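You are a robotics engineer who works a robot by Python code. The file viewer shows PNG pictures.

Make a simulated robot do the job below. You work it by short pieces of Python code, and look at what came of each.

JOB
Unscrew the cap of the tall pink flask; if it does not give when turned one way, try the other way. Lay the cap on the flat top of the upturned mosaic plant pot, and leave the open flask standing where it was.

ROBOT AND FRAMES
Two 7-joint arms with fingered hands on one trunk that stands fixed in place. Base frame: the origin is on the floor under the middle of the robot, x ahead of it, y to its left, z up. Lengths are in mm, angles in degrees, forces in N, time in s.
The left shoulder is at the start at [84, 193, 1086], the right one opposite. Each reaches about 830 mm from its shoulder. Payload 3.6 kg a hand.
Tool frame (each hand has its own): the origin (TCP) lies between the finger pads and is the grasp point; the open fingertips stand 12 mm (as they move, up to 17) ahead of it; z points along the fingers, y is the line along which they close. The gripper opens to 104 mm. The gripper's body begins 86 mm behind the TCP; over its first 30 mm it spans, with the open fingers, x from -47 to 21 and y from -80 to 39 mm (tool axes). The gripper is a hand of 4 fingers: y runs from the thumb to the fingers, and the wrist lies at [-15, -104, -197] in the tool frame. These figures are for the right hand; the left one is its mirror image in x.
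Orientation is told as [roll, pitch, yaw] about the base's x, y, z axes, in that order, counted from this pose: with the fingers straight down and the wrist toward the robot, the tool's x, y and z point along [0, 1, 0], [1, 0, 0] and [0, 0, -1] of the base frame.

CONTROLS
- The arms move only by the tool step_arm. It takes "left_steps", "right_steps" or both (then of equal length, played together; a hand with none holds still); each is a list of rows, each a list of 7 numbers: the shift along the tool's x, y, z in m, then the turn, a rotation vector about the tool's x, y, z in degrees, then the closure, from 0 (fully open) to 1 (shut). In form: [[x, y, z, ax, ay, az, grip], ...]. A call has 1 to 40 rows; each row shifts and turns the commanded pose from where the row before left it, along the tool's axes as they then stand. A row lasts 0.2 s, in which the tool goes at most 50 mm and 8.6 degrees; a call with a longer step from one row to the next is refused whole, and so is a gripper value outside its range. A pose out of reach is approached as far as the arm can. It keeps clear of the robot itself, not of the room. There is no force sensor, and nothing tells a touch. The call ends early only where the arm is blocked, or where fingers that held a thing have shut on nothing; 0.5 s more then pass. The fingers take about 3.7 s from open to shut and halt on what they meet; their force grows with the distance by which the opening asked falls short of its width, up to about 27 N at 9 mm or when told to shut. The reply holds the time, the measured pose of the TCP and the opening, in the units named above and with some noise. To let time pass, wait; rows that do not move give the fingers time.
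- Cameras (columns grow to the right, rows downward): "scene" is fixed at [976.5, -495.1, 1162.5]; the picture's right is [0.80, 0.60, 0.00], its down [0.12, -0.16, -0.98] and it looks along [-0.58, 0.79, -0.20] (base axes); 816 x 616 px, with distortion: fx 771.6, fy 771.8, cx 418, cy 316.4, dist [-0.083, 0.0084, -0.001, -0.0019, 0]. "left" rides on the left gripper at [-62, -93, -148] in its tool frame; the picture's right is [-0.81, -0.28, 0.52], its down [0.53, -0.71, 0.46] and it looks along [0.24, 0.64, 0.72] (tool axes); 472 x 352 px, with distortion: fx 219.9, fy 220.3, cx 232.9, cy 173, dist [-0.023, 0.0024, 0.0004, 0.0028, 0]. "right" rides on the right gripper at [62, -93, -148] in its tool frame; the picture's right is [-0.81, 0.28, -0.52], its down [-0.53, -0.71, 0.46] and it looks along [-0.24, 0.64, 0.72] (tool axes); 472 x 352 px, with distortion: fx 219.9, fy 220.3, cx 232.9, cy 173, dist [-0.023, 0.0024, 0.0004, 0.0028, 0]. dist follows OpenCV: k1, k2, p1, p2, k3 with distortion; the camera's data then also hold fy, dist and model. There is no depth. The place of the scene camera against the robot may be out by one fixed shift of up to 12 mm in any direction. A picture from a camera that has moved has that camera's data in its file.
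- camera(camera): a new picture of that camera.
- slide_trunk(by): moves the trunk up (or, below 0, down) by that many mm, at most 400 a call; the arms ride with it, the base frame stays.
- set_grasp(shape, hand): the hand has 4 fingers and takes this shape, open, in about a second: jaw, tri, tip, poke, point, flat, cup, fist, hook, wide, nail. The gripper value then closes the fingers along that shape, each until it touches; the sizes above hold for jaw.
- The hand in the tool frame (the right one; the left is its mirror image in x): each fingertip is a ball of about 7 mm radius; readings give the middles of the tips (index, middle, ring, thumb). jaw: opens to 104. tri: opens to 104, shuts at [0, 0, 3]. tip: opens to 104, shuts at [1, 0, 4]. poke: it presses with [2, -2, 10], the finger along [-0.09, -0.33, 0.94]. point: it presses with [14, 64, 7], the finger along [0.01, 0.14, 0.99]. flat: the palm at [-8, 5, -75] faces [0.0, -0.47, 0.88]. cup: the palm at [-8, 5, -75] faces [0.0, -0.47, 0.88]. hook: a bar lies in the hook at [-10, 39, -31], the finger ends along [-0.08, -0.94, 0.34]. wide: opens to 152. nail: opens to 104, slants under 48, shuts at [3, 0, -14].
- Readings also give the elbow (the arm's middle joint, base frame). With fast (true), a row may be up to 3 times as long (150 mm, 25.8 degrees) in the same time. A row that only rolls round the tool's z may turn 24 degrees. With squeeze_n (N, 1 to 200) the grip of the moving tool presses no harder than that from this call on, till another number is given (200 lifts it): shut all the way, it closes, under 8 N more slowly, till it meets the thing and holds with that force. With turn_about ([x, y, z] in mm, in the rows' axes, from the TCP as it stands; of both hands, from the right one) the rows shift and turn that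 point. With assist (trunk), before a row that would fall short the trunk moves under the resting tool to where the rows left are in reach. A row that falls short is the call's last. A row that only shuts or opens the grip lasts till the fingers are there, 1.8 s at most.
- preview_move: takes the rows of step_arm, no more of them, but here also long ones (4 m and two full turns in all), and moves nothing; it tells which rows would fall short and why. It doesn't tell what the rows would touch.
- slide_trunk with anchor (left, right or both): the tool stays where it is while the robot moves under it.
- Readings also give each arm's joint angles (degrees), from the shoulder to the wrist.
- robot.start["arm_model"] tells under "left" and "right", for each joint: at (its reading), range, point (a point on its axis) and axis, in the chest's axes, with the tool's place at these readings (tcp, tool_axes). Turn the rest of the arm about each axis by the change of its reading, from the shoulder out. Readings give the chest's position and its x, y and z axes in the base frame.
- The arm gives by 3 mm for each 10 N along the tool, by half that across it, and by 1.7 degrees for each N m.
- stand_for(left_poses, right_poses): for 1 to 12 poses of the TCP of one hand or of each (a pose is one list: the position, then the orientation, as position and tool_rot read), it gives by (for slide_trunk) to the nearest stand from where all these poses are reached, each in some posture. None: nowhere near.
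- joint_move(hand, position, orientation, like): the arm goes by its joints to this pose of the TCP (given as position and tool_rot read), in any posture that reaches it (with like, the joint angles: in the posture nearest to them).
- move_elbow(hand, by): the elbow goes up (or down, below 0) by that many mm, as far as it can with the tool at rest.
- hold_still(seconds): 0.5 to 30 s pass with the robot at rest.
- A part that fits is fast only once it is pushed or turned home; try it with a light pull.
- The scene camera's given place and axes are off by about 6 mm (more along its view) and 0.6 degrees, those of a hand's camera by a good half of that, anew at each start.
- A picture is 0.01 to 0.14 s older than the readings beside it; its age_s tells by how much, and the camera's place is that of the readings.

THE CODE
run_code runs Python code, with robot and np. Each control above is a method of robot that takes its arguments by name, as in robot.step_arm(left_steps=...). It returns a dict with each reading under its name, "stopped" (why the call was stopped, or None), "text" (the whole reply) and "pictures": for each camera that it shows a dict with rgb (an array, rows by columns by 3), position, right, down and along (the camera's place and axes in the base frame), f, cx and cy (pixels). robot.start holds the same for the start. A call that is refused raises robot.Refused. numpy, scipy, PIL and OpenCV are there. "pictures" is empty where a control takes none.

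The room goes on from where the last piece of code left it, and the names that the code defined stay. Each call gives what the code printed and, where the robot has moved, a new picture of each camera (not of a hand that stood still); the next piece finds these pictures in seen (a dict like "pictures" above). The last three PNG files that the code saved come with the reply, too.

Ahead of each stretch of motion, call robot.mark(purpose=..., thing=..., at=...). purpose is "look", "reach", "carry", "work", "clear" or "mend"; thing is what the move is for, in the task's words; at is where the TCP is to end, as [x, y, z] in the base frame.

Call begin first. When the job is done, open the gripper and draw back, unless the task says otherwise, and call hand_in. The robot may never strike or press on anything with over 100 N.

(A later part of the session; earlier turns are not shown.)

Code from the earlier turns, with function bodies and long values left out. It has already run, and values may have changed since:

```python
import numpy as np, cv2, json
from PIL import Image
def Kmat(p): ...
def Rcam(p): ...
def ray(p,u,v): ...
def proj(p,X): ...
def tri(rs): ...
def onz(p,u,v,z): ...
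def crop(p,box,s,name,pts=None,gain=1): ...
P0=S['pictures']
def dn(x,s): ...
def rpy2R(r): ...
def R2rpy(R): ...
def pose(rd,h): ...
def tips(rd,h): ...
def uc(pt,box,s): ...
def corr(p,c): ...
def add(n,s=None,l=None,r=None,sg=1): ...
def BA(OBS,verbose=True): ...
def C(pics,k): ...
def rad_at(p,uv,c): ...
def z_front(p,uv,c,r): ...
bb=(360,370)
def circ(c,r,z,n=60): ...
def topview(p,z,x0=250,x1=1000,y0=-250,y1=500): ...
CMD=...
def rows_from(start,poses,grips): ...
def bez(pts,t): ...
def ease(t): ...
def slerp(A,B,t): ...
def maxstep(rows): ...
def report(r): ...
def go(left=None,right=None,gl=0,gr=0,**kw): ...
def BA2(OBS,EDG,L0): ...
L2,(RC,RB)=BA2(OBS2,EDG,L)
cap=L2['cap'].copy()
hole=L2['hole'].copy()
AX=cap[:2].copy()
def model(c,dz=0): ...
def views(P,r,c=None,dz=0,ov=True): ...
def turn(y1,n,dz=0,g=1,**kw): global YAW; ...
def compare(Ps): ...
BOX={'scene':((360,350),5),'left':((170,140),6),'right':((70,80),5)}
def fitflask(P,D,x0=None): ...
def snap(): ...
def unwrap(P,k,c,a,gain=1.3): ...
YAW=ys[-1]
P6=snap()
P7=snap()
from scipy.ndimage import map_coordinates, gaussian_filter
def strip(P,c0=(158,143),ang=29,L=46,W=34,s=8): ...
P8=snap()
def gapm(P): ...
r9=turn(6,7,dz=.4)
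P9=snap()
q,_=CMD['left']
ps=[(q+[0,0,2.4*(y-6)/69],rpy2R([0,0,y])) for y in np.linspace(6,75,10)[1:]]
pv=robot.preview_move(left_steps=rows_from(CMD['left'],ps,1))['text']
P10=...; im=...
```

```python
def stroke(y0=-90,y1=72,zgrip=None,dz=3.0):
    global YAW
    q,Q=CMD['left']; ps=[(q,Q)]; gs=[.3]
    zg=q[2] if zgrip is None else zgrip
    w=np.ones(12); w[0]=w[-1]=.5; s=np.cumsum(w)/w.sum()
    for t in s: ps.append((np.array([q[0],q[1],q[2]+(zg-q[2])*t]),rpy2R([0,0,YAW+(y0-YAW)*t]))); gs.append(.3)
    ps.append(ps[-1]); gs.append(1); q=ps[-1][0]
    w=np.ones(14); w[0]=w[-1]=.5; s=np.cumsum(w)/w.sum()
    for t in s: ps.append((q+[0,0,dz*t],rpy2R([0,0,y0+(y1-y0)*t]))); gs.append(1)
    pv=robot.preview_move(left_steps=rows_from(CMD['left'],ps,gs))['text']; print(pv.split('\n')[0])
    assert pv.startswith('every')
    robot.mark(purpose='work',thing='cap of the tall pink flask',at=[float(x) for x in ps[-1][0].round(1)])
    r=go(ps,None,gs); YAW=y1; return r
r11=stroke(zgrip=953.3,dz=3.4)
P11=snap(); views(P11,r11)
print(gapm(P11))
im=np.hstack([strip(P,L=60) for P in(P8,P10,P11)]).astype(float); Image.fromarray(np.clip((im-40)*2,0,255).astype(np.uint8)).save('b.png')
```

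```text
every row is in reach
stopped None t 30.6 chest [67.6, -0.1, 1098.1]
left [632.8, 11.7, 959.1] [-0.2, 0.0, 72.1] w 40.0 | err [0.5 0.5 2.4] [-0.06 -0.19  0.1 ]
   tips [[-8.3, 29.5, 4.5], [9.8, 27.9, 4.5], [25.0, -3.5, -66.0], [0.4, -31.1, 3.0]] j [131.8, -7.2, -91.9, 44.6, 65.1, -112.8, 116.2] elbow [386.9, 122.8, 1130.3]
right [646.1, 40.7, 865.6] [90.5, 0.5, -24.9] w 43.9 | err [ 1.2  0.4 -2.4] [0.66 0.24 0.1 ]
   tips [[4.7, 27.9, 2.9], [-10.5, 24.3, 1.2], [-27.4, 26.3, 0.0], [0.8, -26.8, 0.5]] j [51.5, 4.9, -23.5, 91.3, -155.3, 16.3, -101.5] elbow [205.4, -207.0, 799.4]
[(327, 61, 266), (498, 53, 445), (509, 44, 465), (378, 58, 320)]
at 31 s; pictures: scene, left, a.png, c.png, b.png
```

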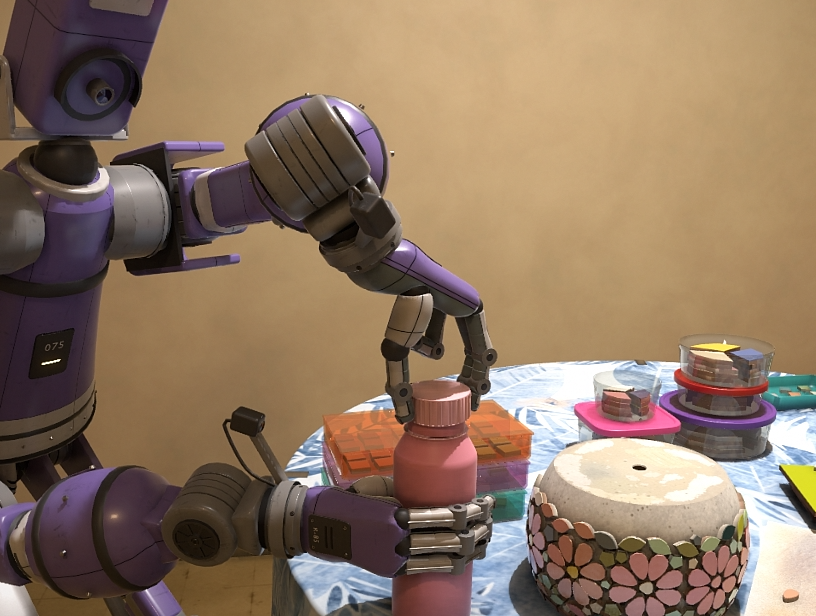

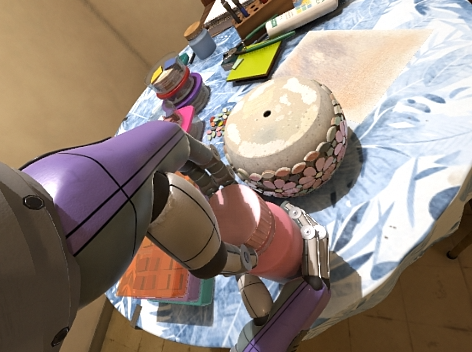

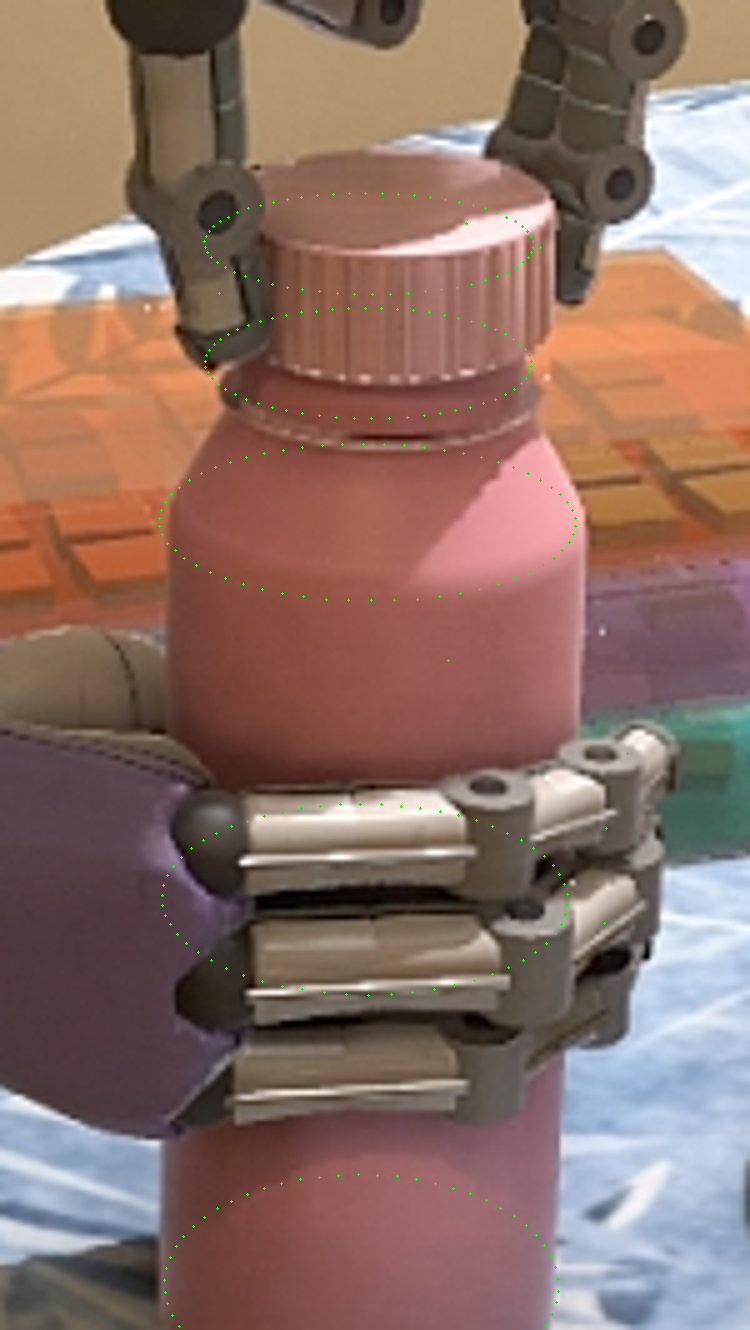

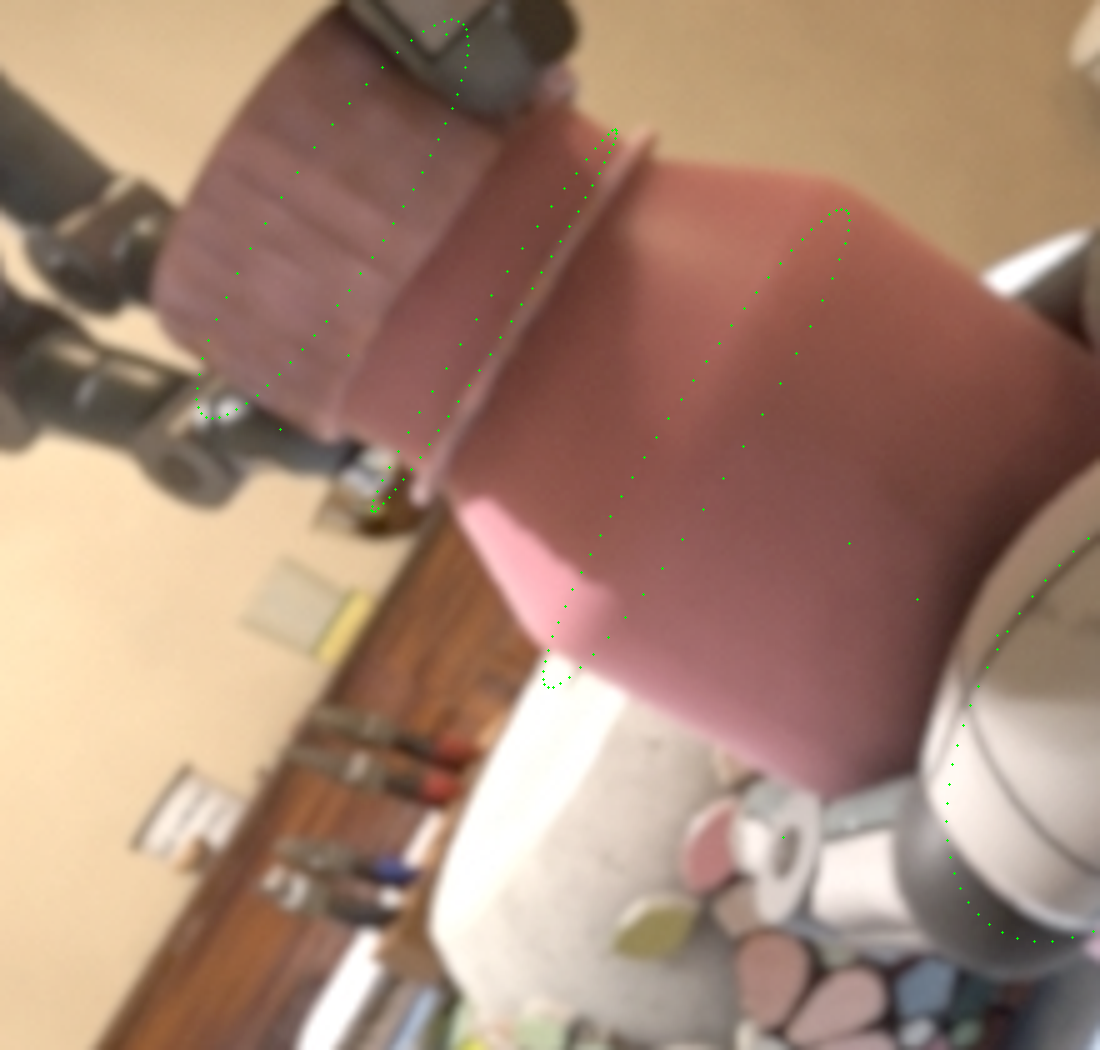

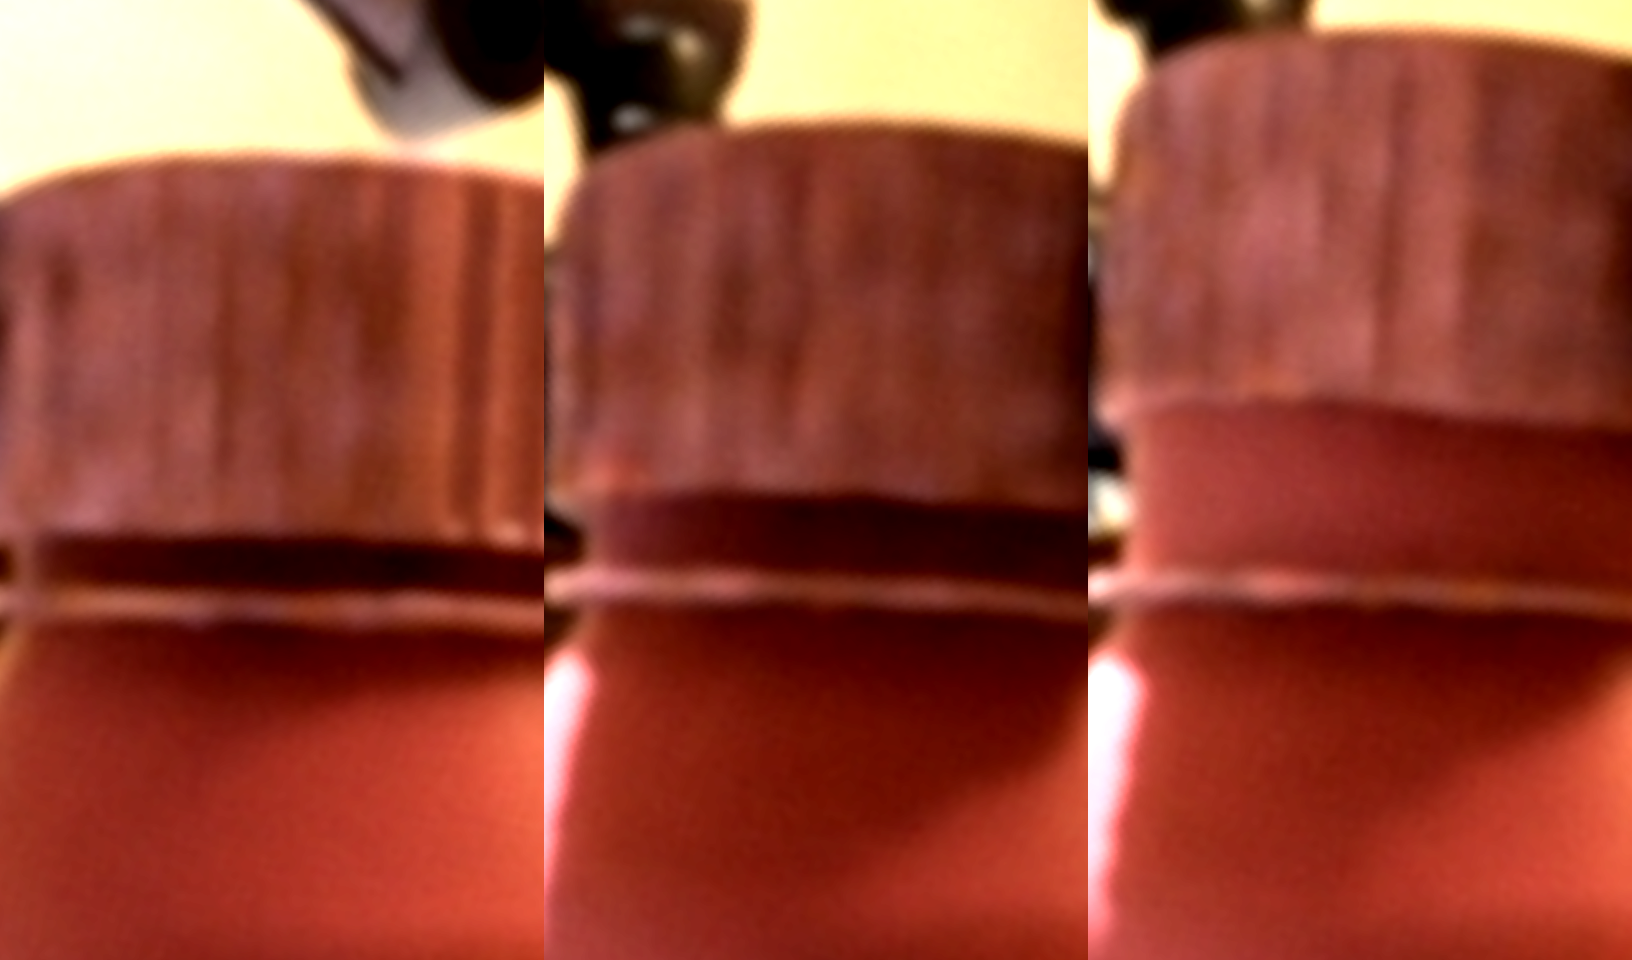

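```python
q,Q=CMD['left']
ps=[(q+[0,0,d],Q) for d in(3,7)]
print(robot.preview_move(left_steps=rows_from(CMD['left'],ps+[(q+[0,0,30],Q)],1))['text'])
robot.mark(purpose='carry',thing='cap of the tall pink flask',at=[float(x) for x in ps[-1][0].round(1)])
r12=go(ps,None,1)
P12=snap(); views(P12,r12)
```

```text
every row is in reach
left fingertips at the last pose, as now bent (base frame): [[650.0, 36.0, 983.0], [632.0, 40.0, 983.0], [608.0, 14.0, 1053.0], [623.0, -19.0, 984.0]]
stopped None t 31.5 chest [67.6, -0.0, 1098.1]
left [634.9, 12.5, 964.4] [-0.2, -0.1, 72.1] w 40.0 | err [2.6 1.3 0.7] [ 0.03 -0.22  0.1 ]
   tips [[-8.3, 29.5, 4.5], [9.7, 27.2, 3.8], [25.0, -3.5, -66.0], [0.4, -31.1, 3.0]] j [132.3, -7.3, -91.7, 44.3, 65.1, -113.2, 115.7] elbow [384.5, 124.0, 1135.5]
right [645.3, 39.1, 867.2] [90.5, 0.5, -24.9] w 43.9 | err [ 0.4 -1.2 -0.8] [0.66 0.24 0.1 ]
   tips [[5.6, 29.3, 3.3], [-10.5, 24.3, 1.2], [-28.5, 29.5, 0.4], [0.0, -27.1, 2.1]] j [51.5, 4.8, -23.5, 91.4, -155.3, 16.5, -101.5] elbow [204.2, -207.4, 799.7]
at 31 s; pictures: scene, left, a.png, b.png, c.png
```

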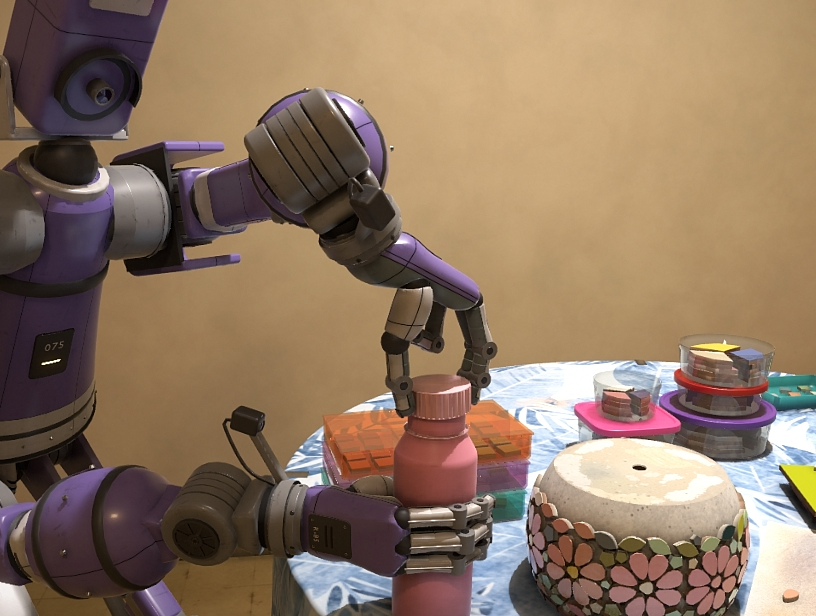

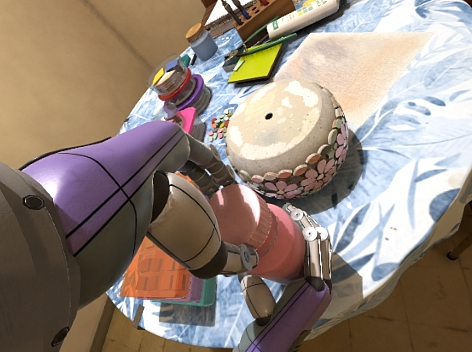

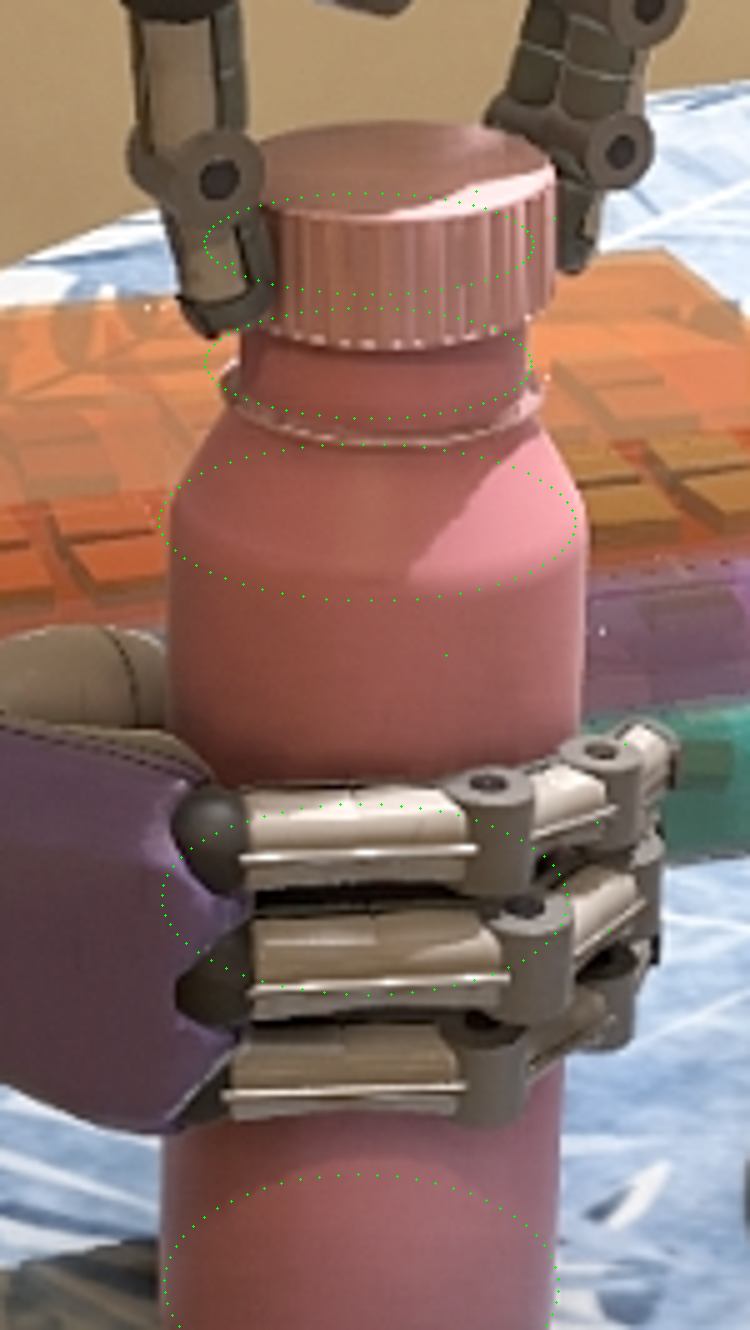

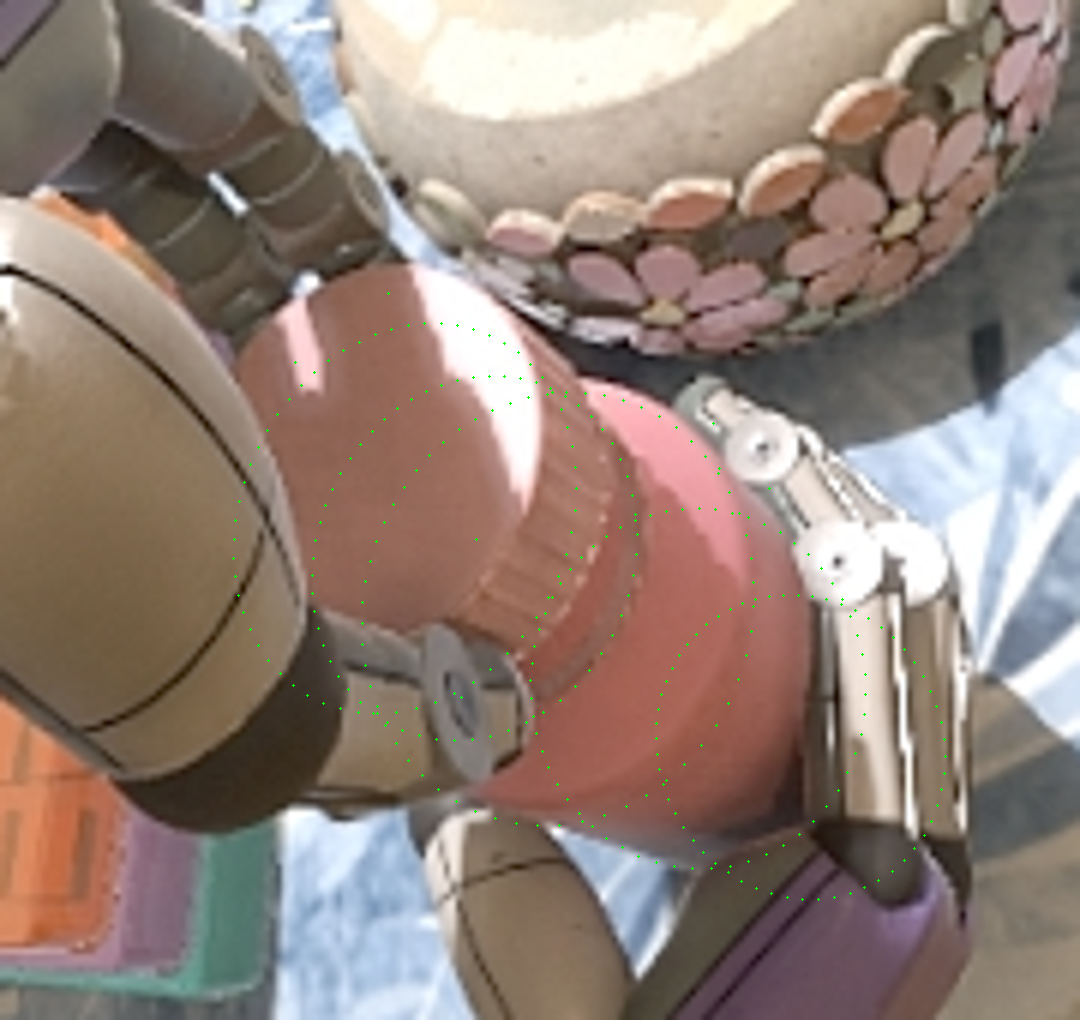

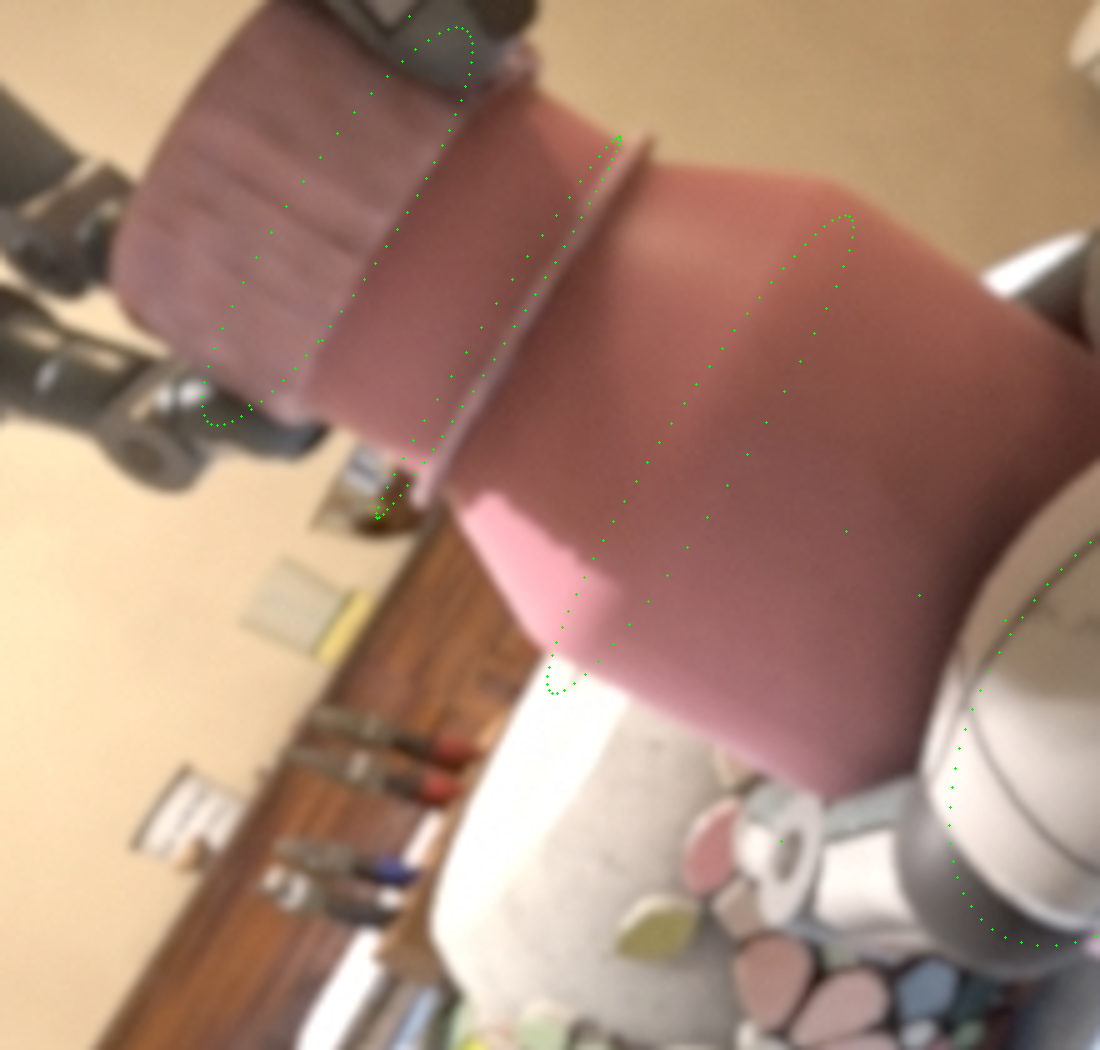

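```python
def darkspot(p,uv,w=6):
    u,v=[int(round(x)) for x in uv]; g=p['rgb'][v-w:v+w+1,u-w:u+w+1].astype(float).mean(2)
    m=np.clip(np.median(g)*.7-g,0,None); Y,X=np.mgrid[-w:w+1,-w:w+1]; return np.array([u+(m*X).sum()/m.sum(),v+(m*Y).sum()/m.sum()])
rs=[]
for P,k,w in((P0,'left',5),(P8,'left',9),(P10,'left',8),(P11,'left',8),(P12,'left',8),(P0,'scene',11),(P12,'scene',11),(P0,'right',5)):
    p=C(P,k); e=proj(p,hole)[0]; uv=darkspot(p,e,w); print(k,uv.round(1),(uv-e).round(1)); rs.append(ray(p,*uv))
print(tri(rs))
sc=C(P12,'scene'); cc=np.array([634.5,12.5])
print([rad_at(sc,uc(pt,*BOX['scene']),cc) for pt in[(556,200),(554,290)]])
print(z_front(sc,uc((392,222),*BOX['scene']),cc,RC),z_front(sc,uc((392,349),*BOX['scene']),cc,RC),CMD['left'][0])
print(z_front(sc,uc((368,192),bb,5),cap,RC),z_front(sc,uc((368,319),bb,5),cap,RC))
```

```text
left [273.7 123.1] [-0.4 -0.2]
left [139.3 318.1] [-2.8  2.6]
left [271.7 108.8] [-3.6  0.3]
left [266.7 113.4] [-1.9 -0.5]
left [268.5 115.9] [-1.8  0.3]
scene [639.  467.5] [0.2 0.3]
scene [639.  467.5] [0.2 0.3]
right [104.4  61. ] [0.2 0.1]
(array([760.13732779, 159.60066245, 878.77514977]), [1.4, 2.4, 3.3, 0.9, 1.0, 1.8, 1.8, 2.4])
[(np.float64(-28.6), np.float64(967.0)), (np.float64(-28.5), np.float64(951.4))]
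[651.1  -9.3 971.2] [651.2  -9.2 950. ] [632.34881591  11.24971367 963.7       ]
[647.9 -11.3 959.5] [648.  -11.2 938. ]
at 31 s; pictures: none, as the robot has not moved
```

```python
q,Q=CMD['left']; tgt=np.array([752.,154.,892.])
ps=[(q+[0,0,7],Q),(q+[0,0,17],Q)]
a=q+[0,0,17]; b=tgt+[0,0,14]; N=11
for i in range(1,N+1):
    t=i/N
    ps.append((bez([a,a+[0,0,35],[a[0]+35,a[1]+45,1030],[b[0],b[1],1000],b+[0,0,30],b],t),rpy2R([0,0,72+(15-72)*ease(t)])))
ps+=[(tgt+[0,0,d],ps[-1][1]) for d in(6,2,0)]
for p,_ in ps: print(p.round(0),round(np.linalg.norm(p[:2]-AX)))
rows=rows_from(CMD['left'],ps,1); print(maxstep(rows))
pv=robot.preview_move(left_steps=rows)['text']; print(pv)
assert pv.startswith('every')
robot.mark(purpose='carry',thing='cap of the tall pink flask',at=[float(x) for x in tgt])
r13=go(ps,None,1); YAW=15
P13=snap()
crop(P13['scene'],(540,380,740,520),7,'a.png',proj(C(P13,'scene'),circ(tgt,RC,878.3)),1.1)
crop(P13['left'],(150,140,350,330),5,'b.png',None,1.1)
crop(P13['scene'],(360,350,510,616),4,'c.png',proj(C(P13,'scene'),model(AX)),1.1)
```

```text
[632.  11. 971.] 0
[632.  11. 981.] 0
[635.  15. 995.] 5
[ 644.   26. 1004.] 19
[ 658.   43. 1009.] 40
[ 675.   63. 1009.] 67
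[ 694.   86. 1003.] 96
[712. 107. 992.] 125
[728. 126. 978.] 150
[740. 140. 960.] 168
[748. 149. 941.] 180
[751. 153. 922.] 185
[752. 154. 906.] 186
[752. 154. 898.] 186
[752. 154. 894.] 186
[752. 154. 892.] 186
(np.float64(30.3), np.float64(7.8))
every row is in reach
left fingertips at the last pose, as now bent (base frame): [[784.0, 153.0, 889.0], [776.0, 170.0, 889.0], [742.0, 176.0, 959.0], [723.0, 145.0, 890.0]]
stopped None t 35.2 chest [66.2, 0.7, 1097.3]
left [751.4, 152.9, 891.4] [0.3, 0.1, 15.1] w 40.4 | err [-0.6 -1.1 -0.6] [0.26 0.17 0.1 ]
   tips [[-8.8, 30.1, 4.2], [8.3, 27.8, 3.4], [25.0, -3.5, -66.0], [0.4, -31.1, 3.0]] j [124.9, 18.9, -92.8, 50.7, 63.6, -65.1, 53.5] elbow [388.0, 265.4, 1094.3]
right [645.1, 41.4, 865.9] [90.5, 0.0, -25.1] w 43.9 | err [ 0.2  1.1 -2.1] [ 0.45 -0.21 -0.1 ]
   tips [[5.8, 27.8, 2.5], [-10.5, 24.3, 1.2], [-27.9, 25.9, -0.3], [-0.2, -27.2, 0.8]] j [51.3, 4.6, -23.4, 91.6, -155.8, 16.2, -101.8] elbow [203.8, -207.9, 800.3]
at 35 s; pictures: scene, left, a.png, b.png, c.png
```

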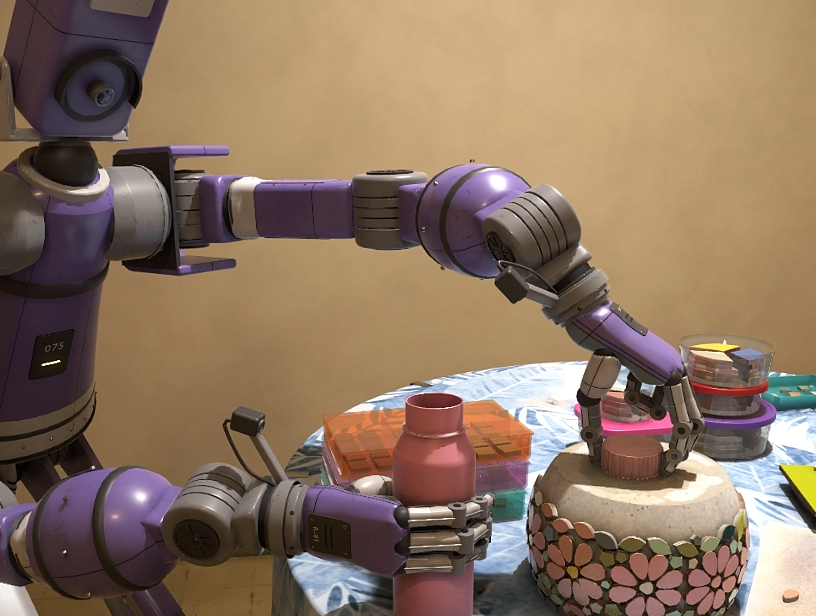

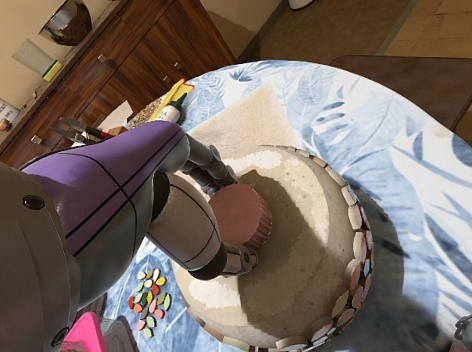

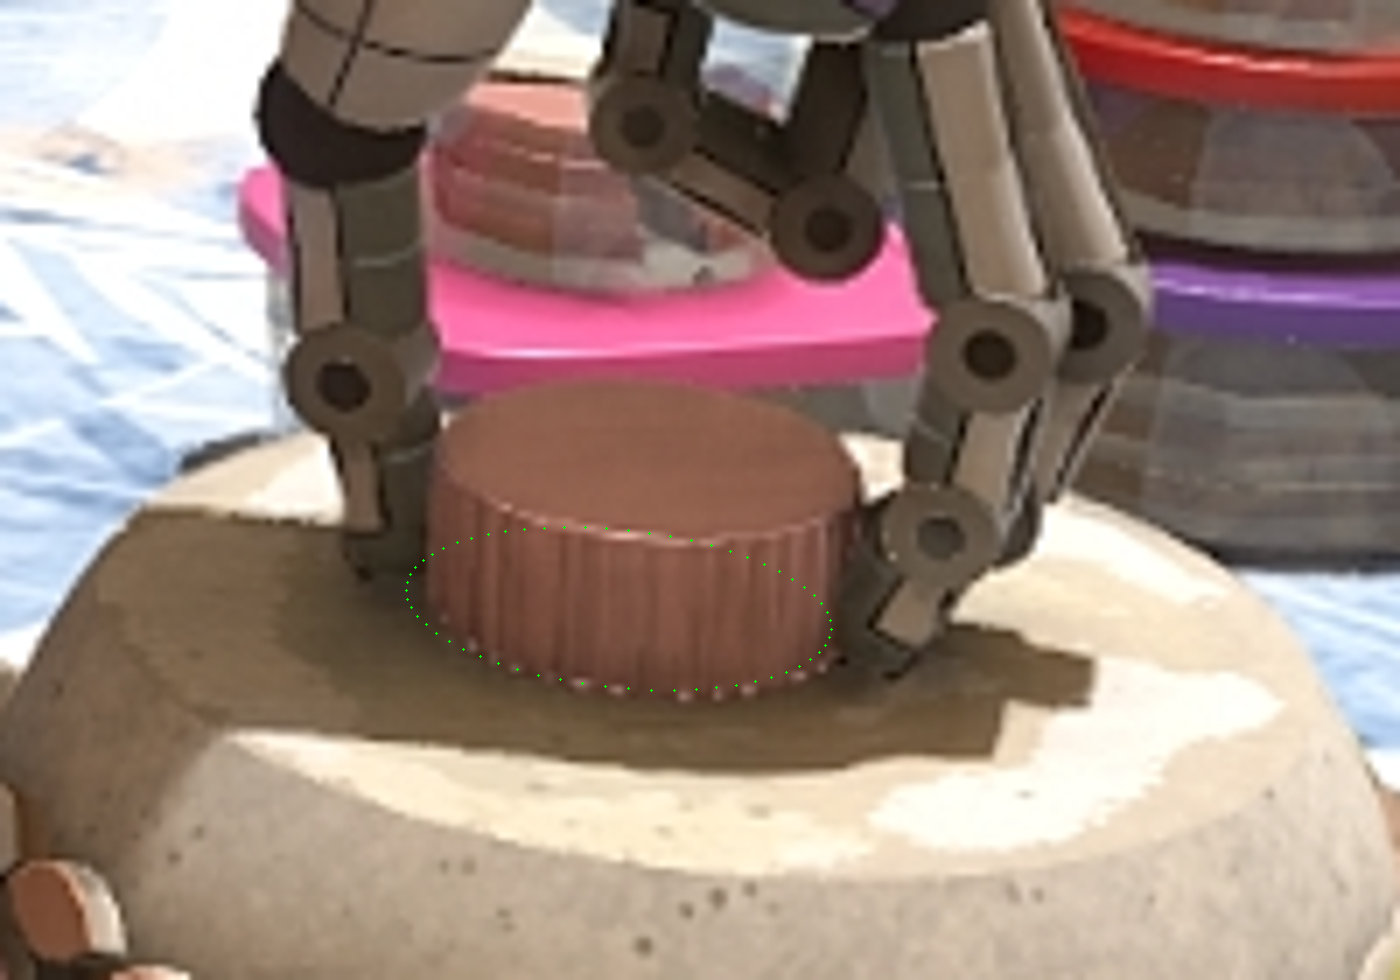

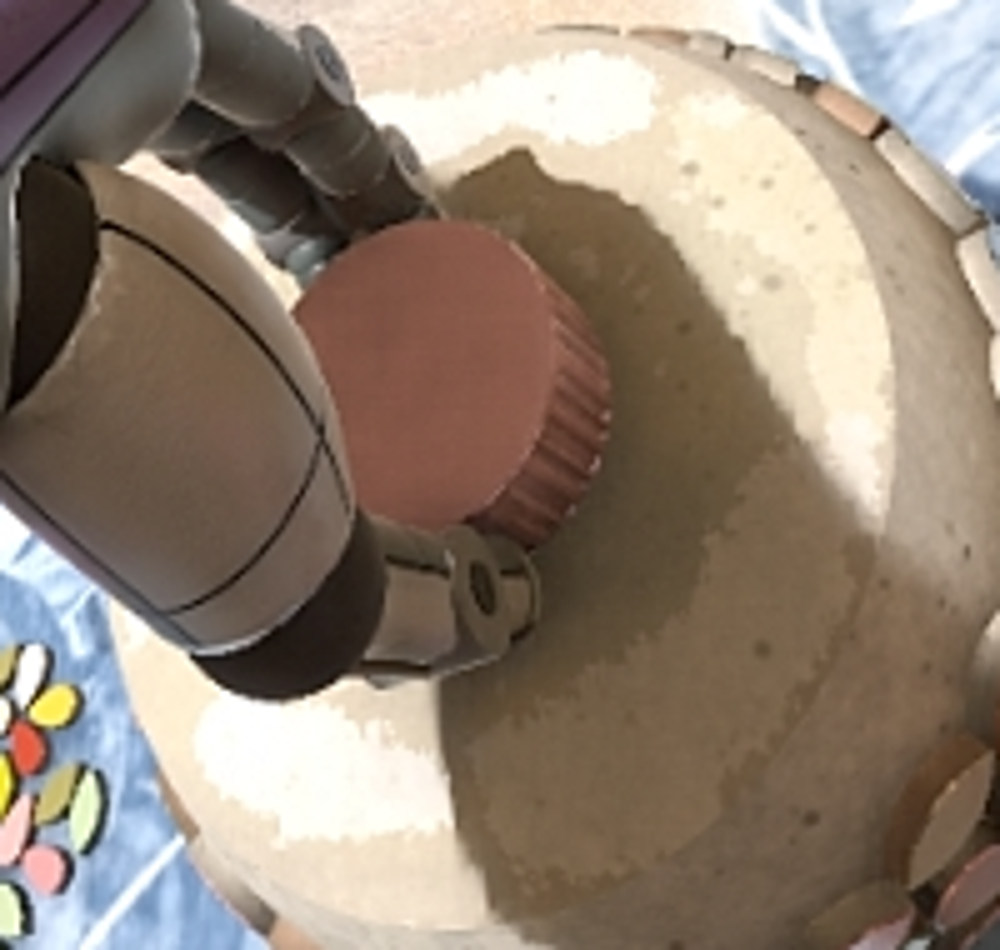

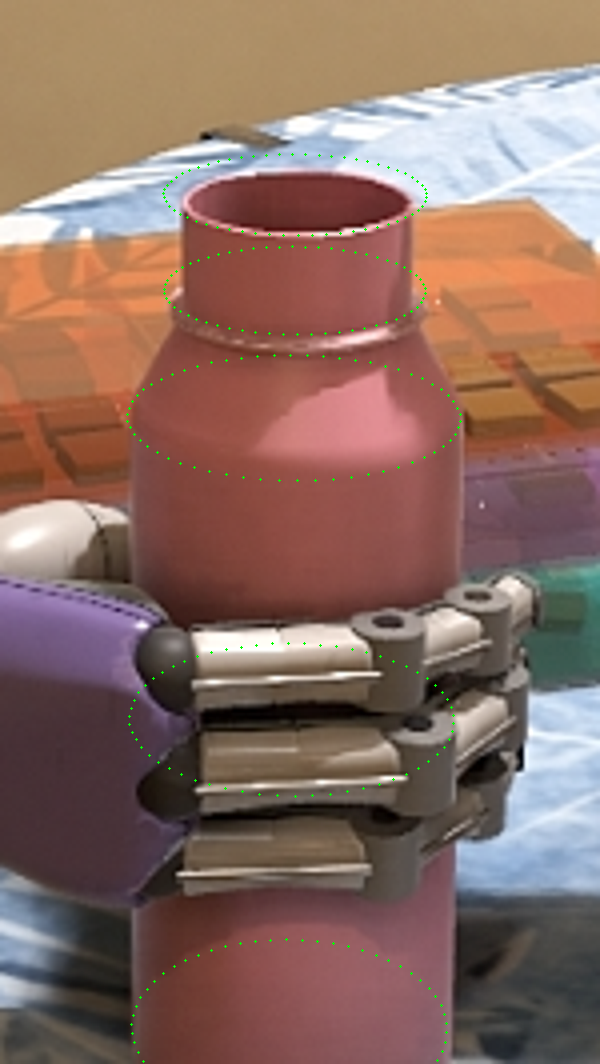

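```python
q,Q=CMD['left']; p0,Rg=CMD['right']; N=10
pe=p0-Rg[:,2]*190+[0,0,40]; qe=np.array([670.,190.,1040.])
psR=[(bez([p0,p0-Rg[:,2]*90,p0-Rg[:,2]*150,pe],ease(i/N)),Rg) for i in range(1,N+1)]
psL=[(bez([q,q+[0,0,80],q+[-10,5,130],qe],ease(i/N)),Q) for i in range(1,N+1)]
pv=robot.preview_move(left_steps=rows_from(CMD['left'],psL,0),right_steps=rows_from(CMD['right'],psR,0))['text']; print(pv)
assert pv.startswith('every')
robot.mark(purpose='clear',thing='cap and open flask',at=[float(x) for x in qe])
r14=go([CMD['left']],[CMD['right']],0,0)
assert r14['right_gripper_width']>92 and r14['left_gripper_width']>70
r15=go(psL,psR,0,0)
P15=snap()
crop(P15['scene'],(300,320,816,616),3,'a.png',proj(C(P15,'scene'),model(AX)),1.)
crop(P0['scene'],(300,320,816,616),3,'b.png',proj(C(P0,'scene'),model(AX)),1.)
```

```text
every row is in reach
left fingertips at the last pose, as now bent (base frame): [[702.0, 188.0, 1037.0], [696.0, 204.0, 1037.0], [660.0, 212.0, 1107.0], [641.0, 181.0, 1038.0]]
right fingertips at the last pose, as now bent (base frame): [[591.0, -140.0, 914.0], [587.0, -140.0, 897.0], [588.0, -143.0, 880.0], [541.0, -119.0, 908.0]]
stopped None t 37.5 chest [66.0, 0.6, 1097.3]
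left [751.2, 152.7, 891.3] [0.3, 0.1, 15.1] w 95.1 | err [-0.8 -1.3 -0.7] [0.26 0.17 0.1 ]
   tips [[-8.8, 57.6, 2.6], [9.4, 58.8, 4.2], [25.4, -6.5, -56.5], [0.0, -59.3, 0.5]] j [124.9, 18.9, -92.8, 50.7, 63.7, -65.1, 53.5] elbow [388.0, 265.4, 1094.3]
right [645.4, 40.1, 869.1] [90.2, 0.0, -25.0] w 101.3 | err [ 0.5 -0.2  1.1] [ 0.18 -0.08 -0.  ]
   tips [[5.5, 52.0, 4.3], [-10.7, 58.3, 3.7], [-27.7, 59.3, -0.4], [0.0, -58.7, 2.3]] j [51.5, 4.7, -23.3, 91.8, -155.9, 16.7, -101.8] elbow [208.3, -208.7, 796.4]
stopped None t 40.0 chest [65.8, 0.6, 1097.8]
left [670.9, 189.3, 1040.7] [0.3, 0.0, 15.1] w 95.1 | err [ 0.9 -0.7  0.7] [0.29 0.08 0.1 ]
   tips [[-8.8, 57.6, 2.6], [9.4, 58.8, 4.2], [25.4, -6.5, -56.5], [0.0, -59.3, 0.5]] j [140.5, 35.0, -89.6, 77.1, 70.5, -82.9, 56.9] elbow [343.6, 348.2, 1167.6]
right [564.5, -131.7, 908.4] [90.2, 0.0, -25.0] w 103.1 | err [-0.1  0.2  0.4] [ 0.18 -0.08 -0.  ]
   tips [[5.5, 54.0, 3.8], [-10.7, 58.3, 3.7], [-27.7, 59.3, -0.4], [0.0, -58.7, 2.3]] j [35.8, 36.1, -12.1, 116.3, -133.7, 16.6, -98.3] elbow [122.0, -371.1, 833.6]
at 40 s; pictures: scene, right, left, a.png, b.png
```

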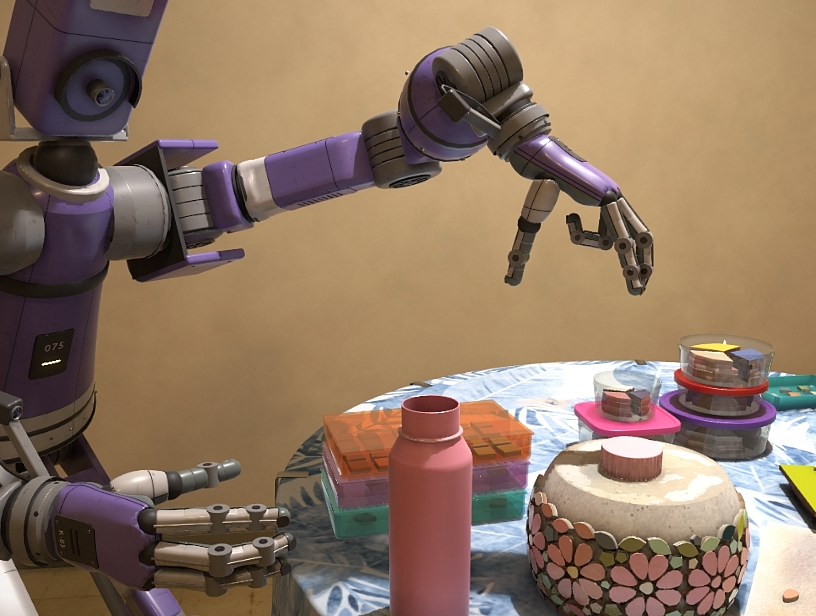

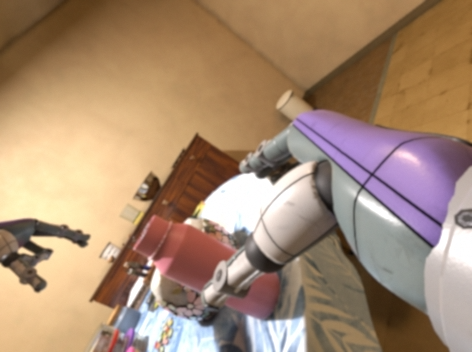

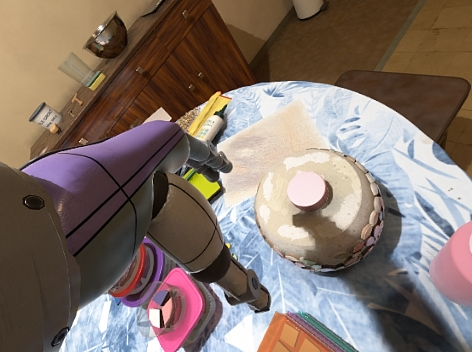

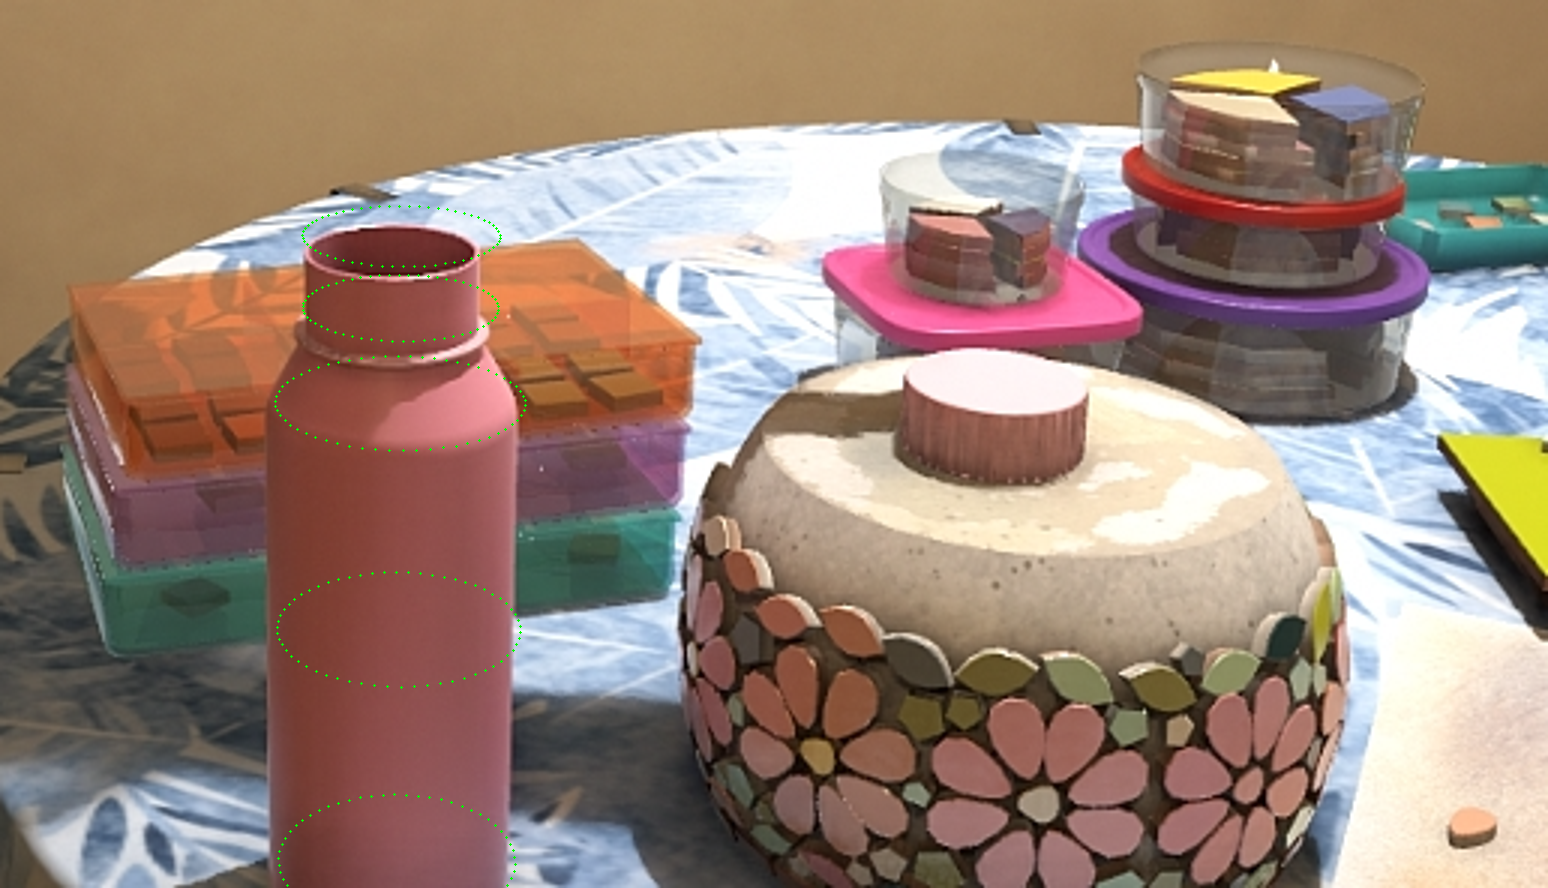

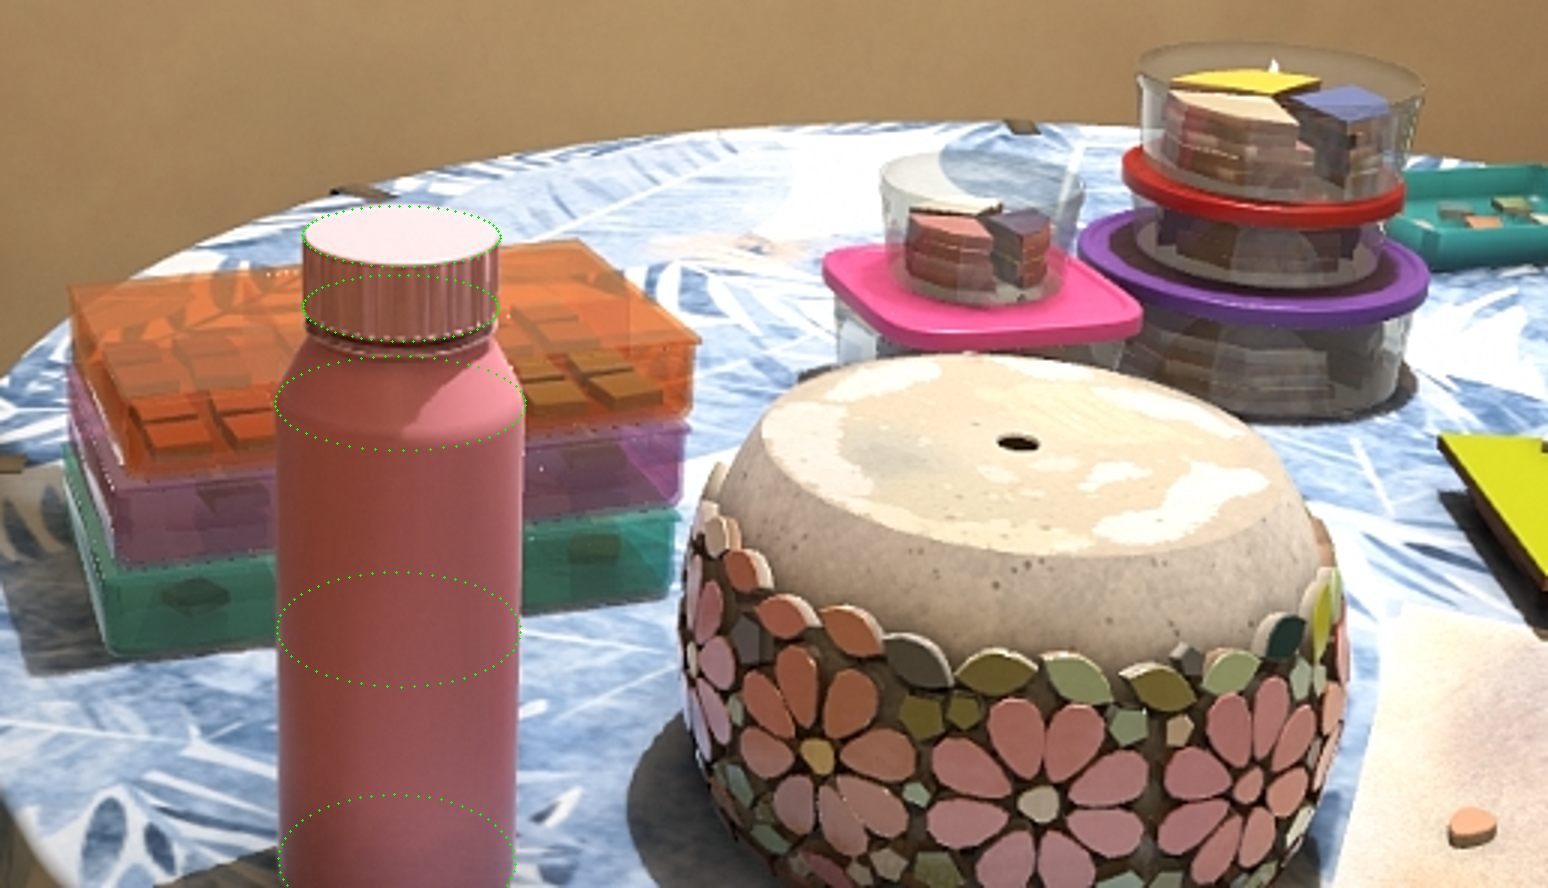

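```python
Pz=snap(); sc=C(Pz,'scene')
X,res=tri([ray(sc,*uc((392,252),(300,320),3)),ray(C(Pz,'right'),143.5,231)])
print(X.round(1),res,'shift',(X[:2]-AX).round(1),np.linalg.norm(X[:2]-AX).round(1))
c=onz(sc,*uc((995,381),(300,320),3),899.5); print('cap',c.round(1),'from pot centre',np.linalg.norm(c[:2]-hole[:2]).round(1))
print('change',np.abs(gaussian_filter(Pz['scene']['rgb'].mean(2),1.5)-gaussian_filter(P15['scene']['rgb'].mean(2),1.5))[380:,380:760].max().round(1))
```

```text
[633.7   4.9 956.8] [0.7, 0.7] shift [ 1.4 -6.3] 6.5
cap [755.7 149.7 899.5] from pot centre 9.9
change 10.3
at 42 s; pictures: none, as the robot has not moved
```

Request:
hand_in()

```text
Handed in.
```

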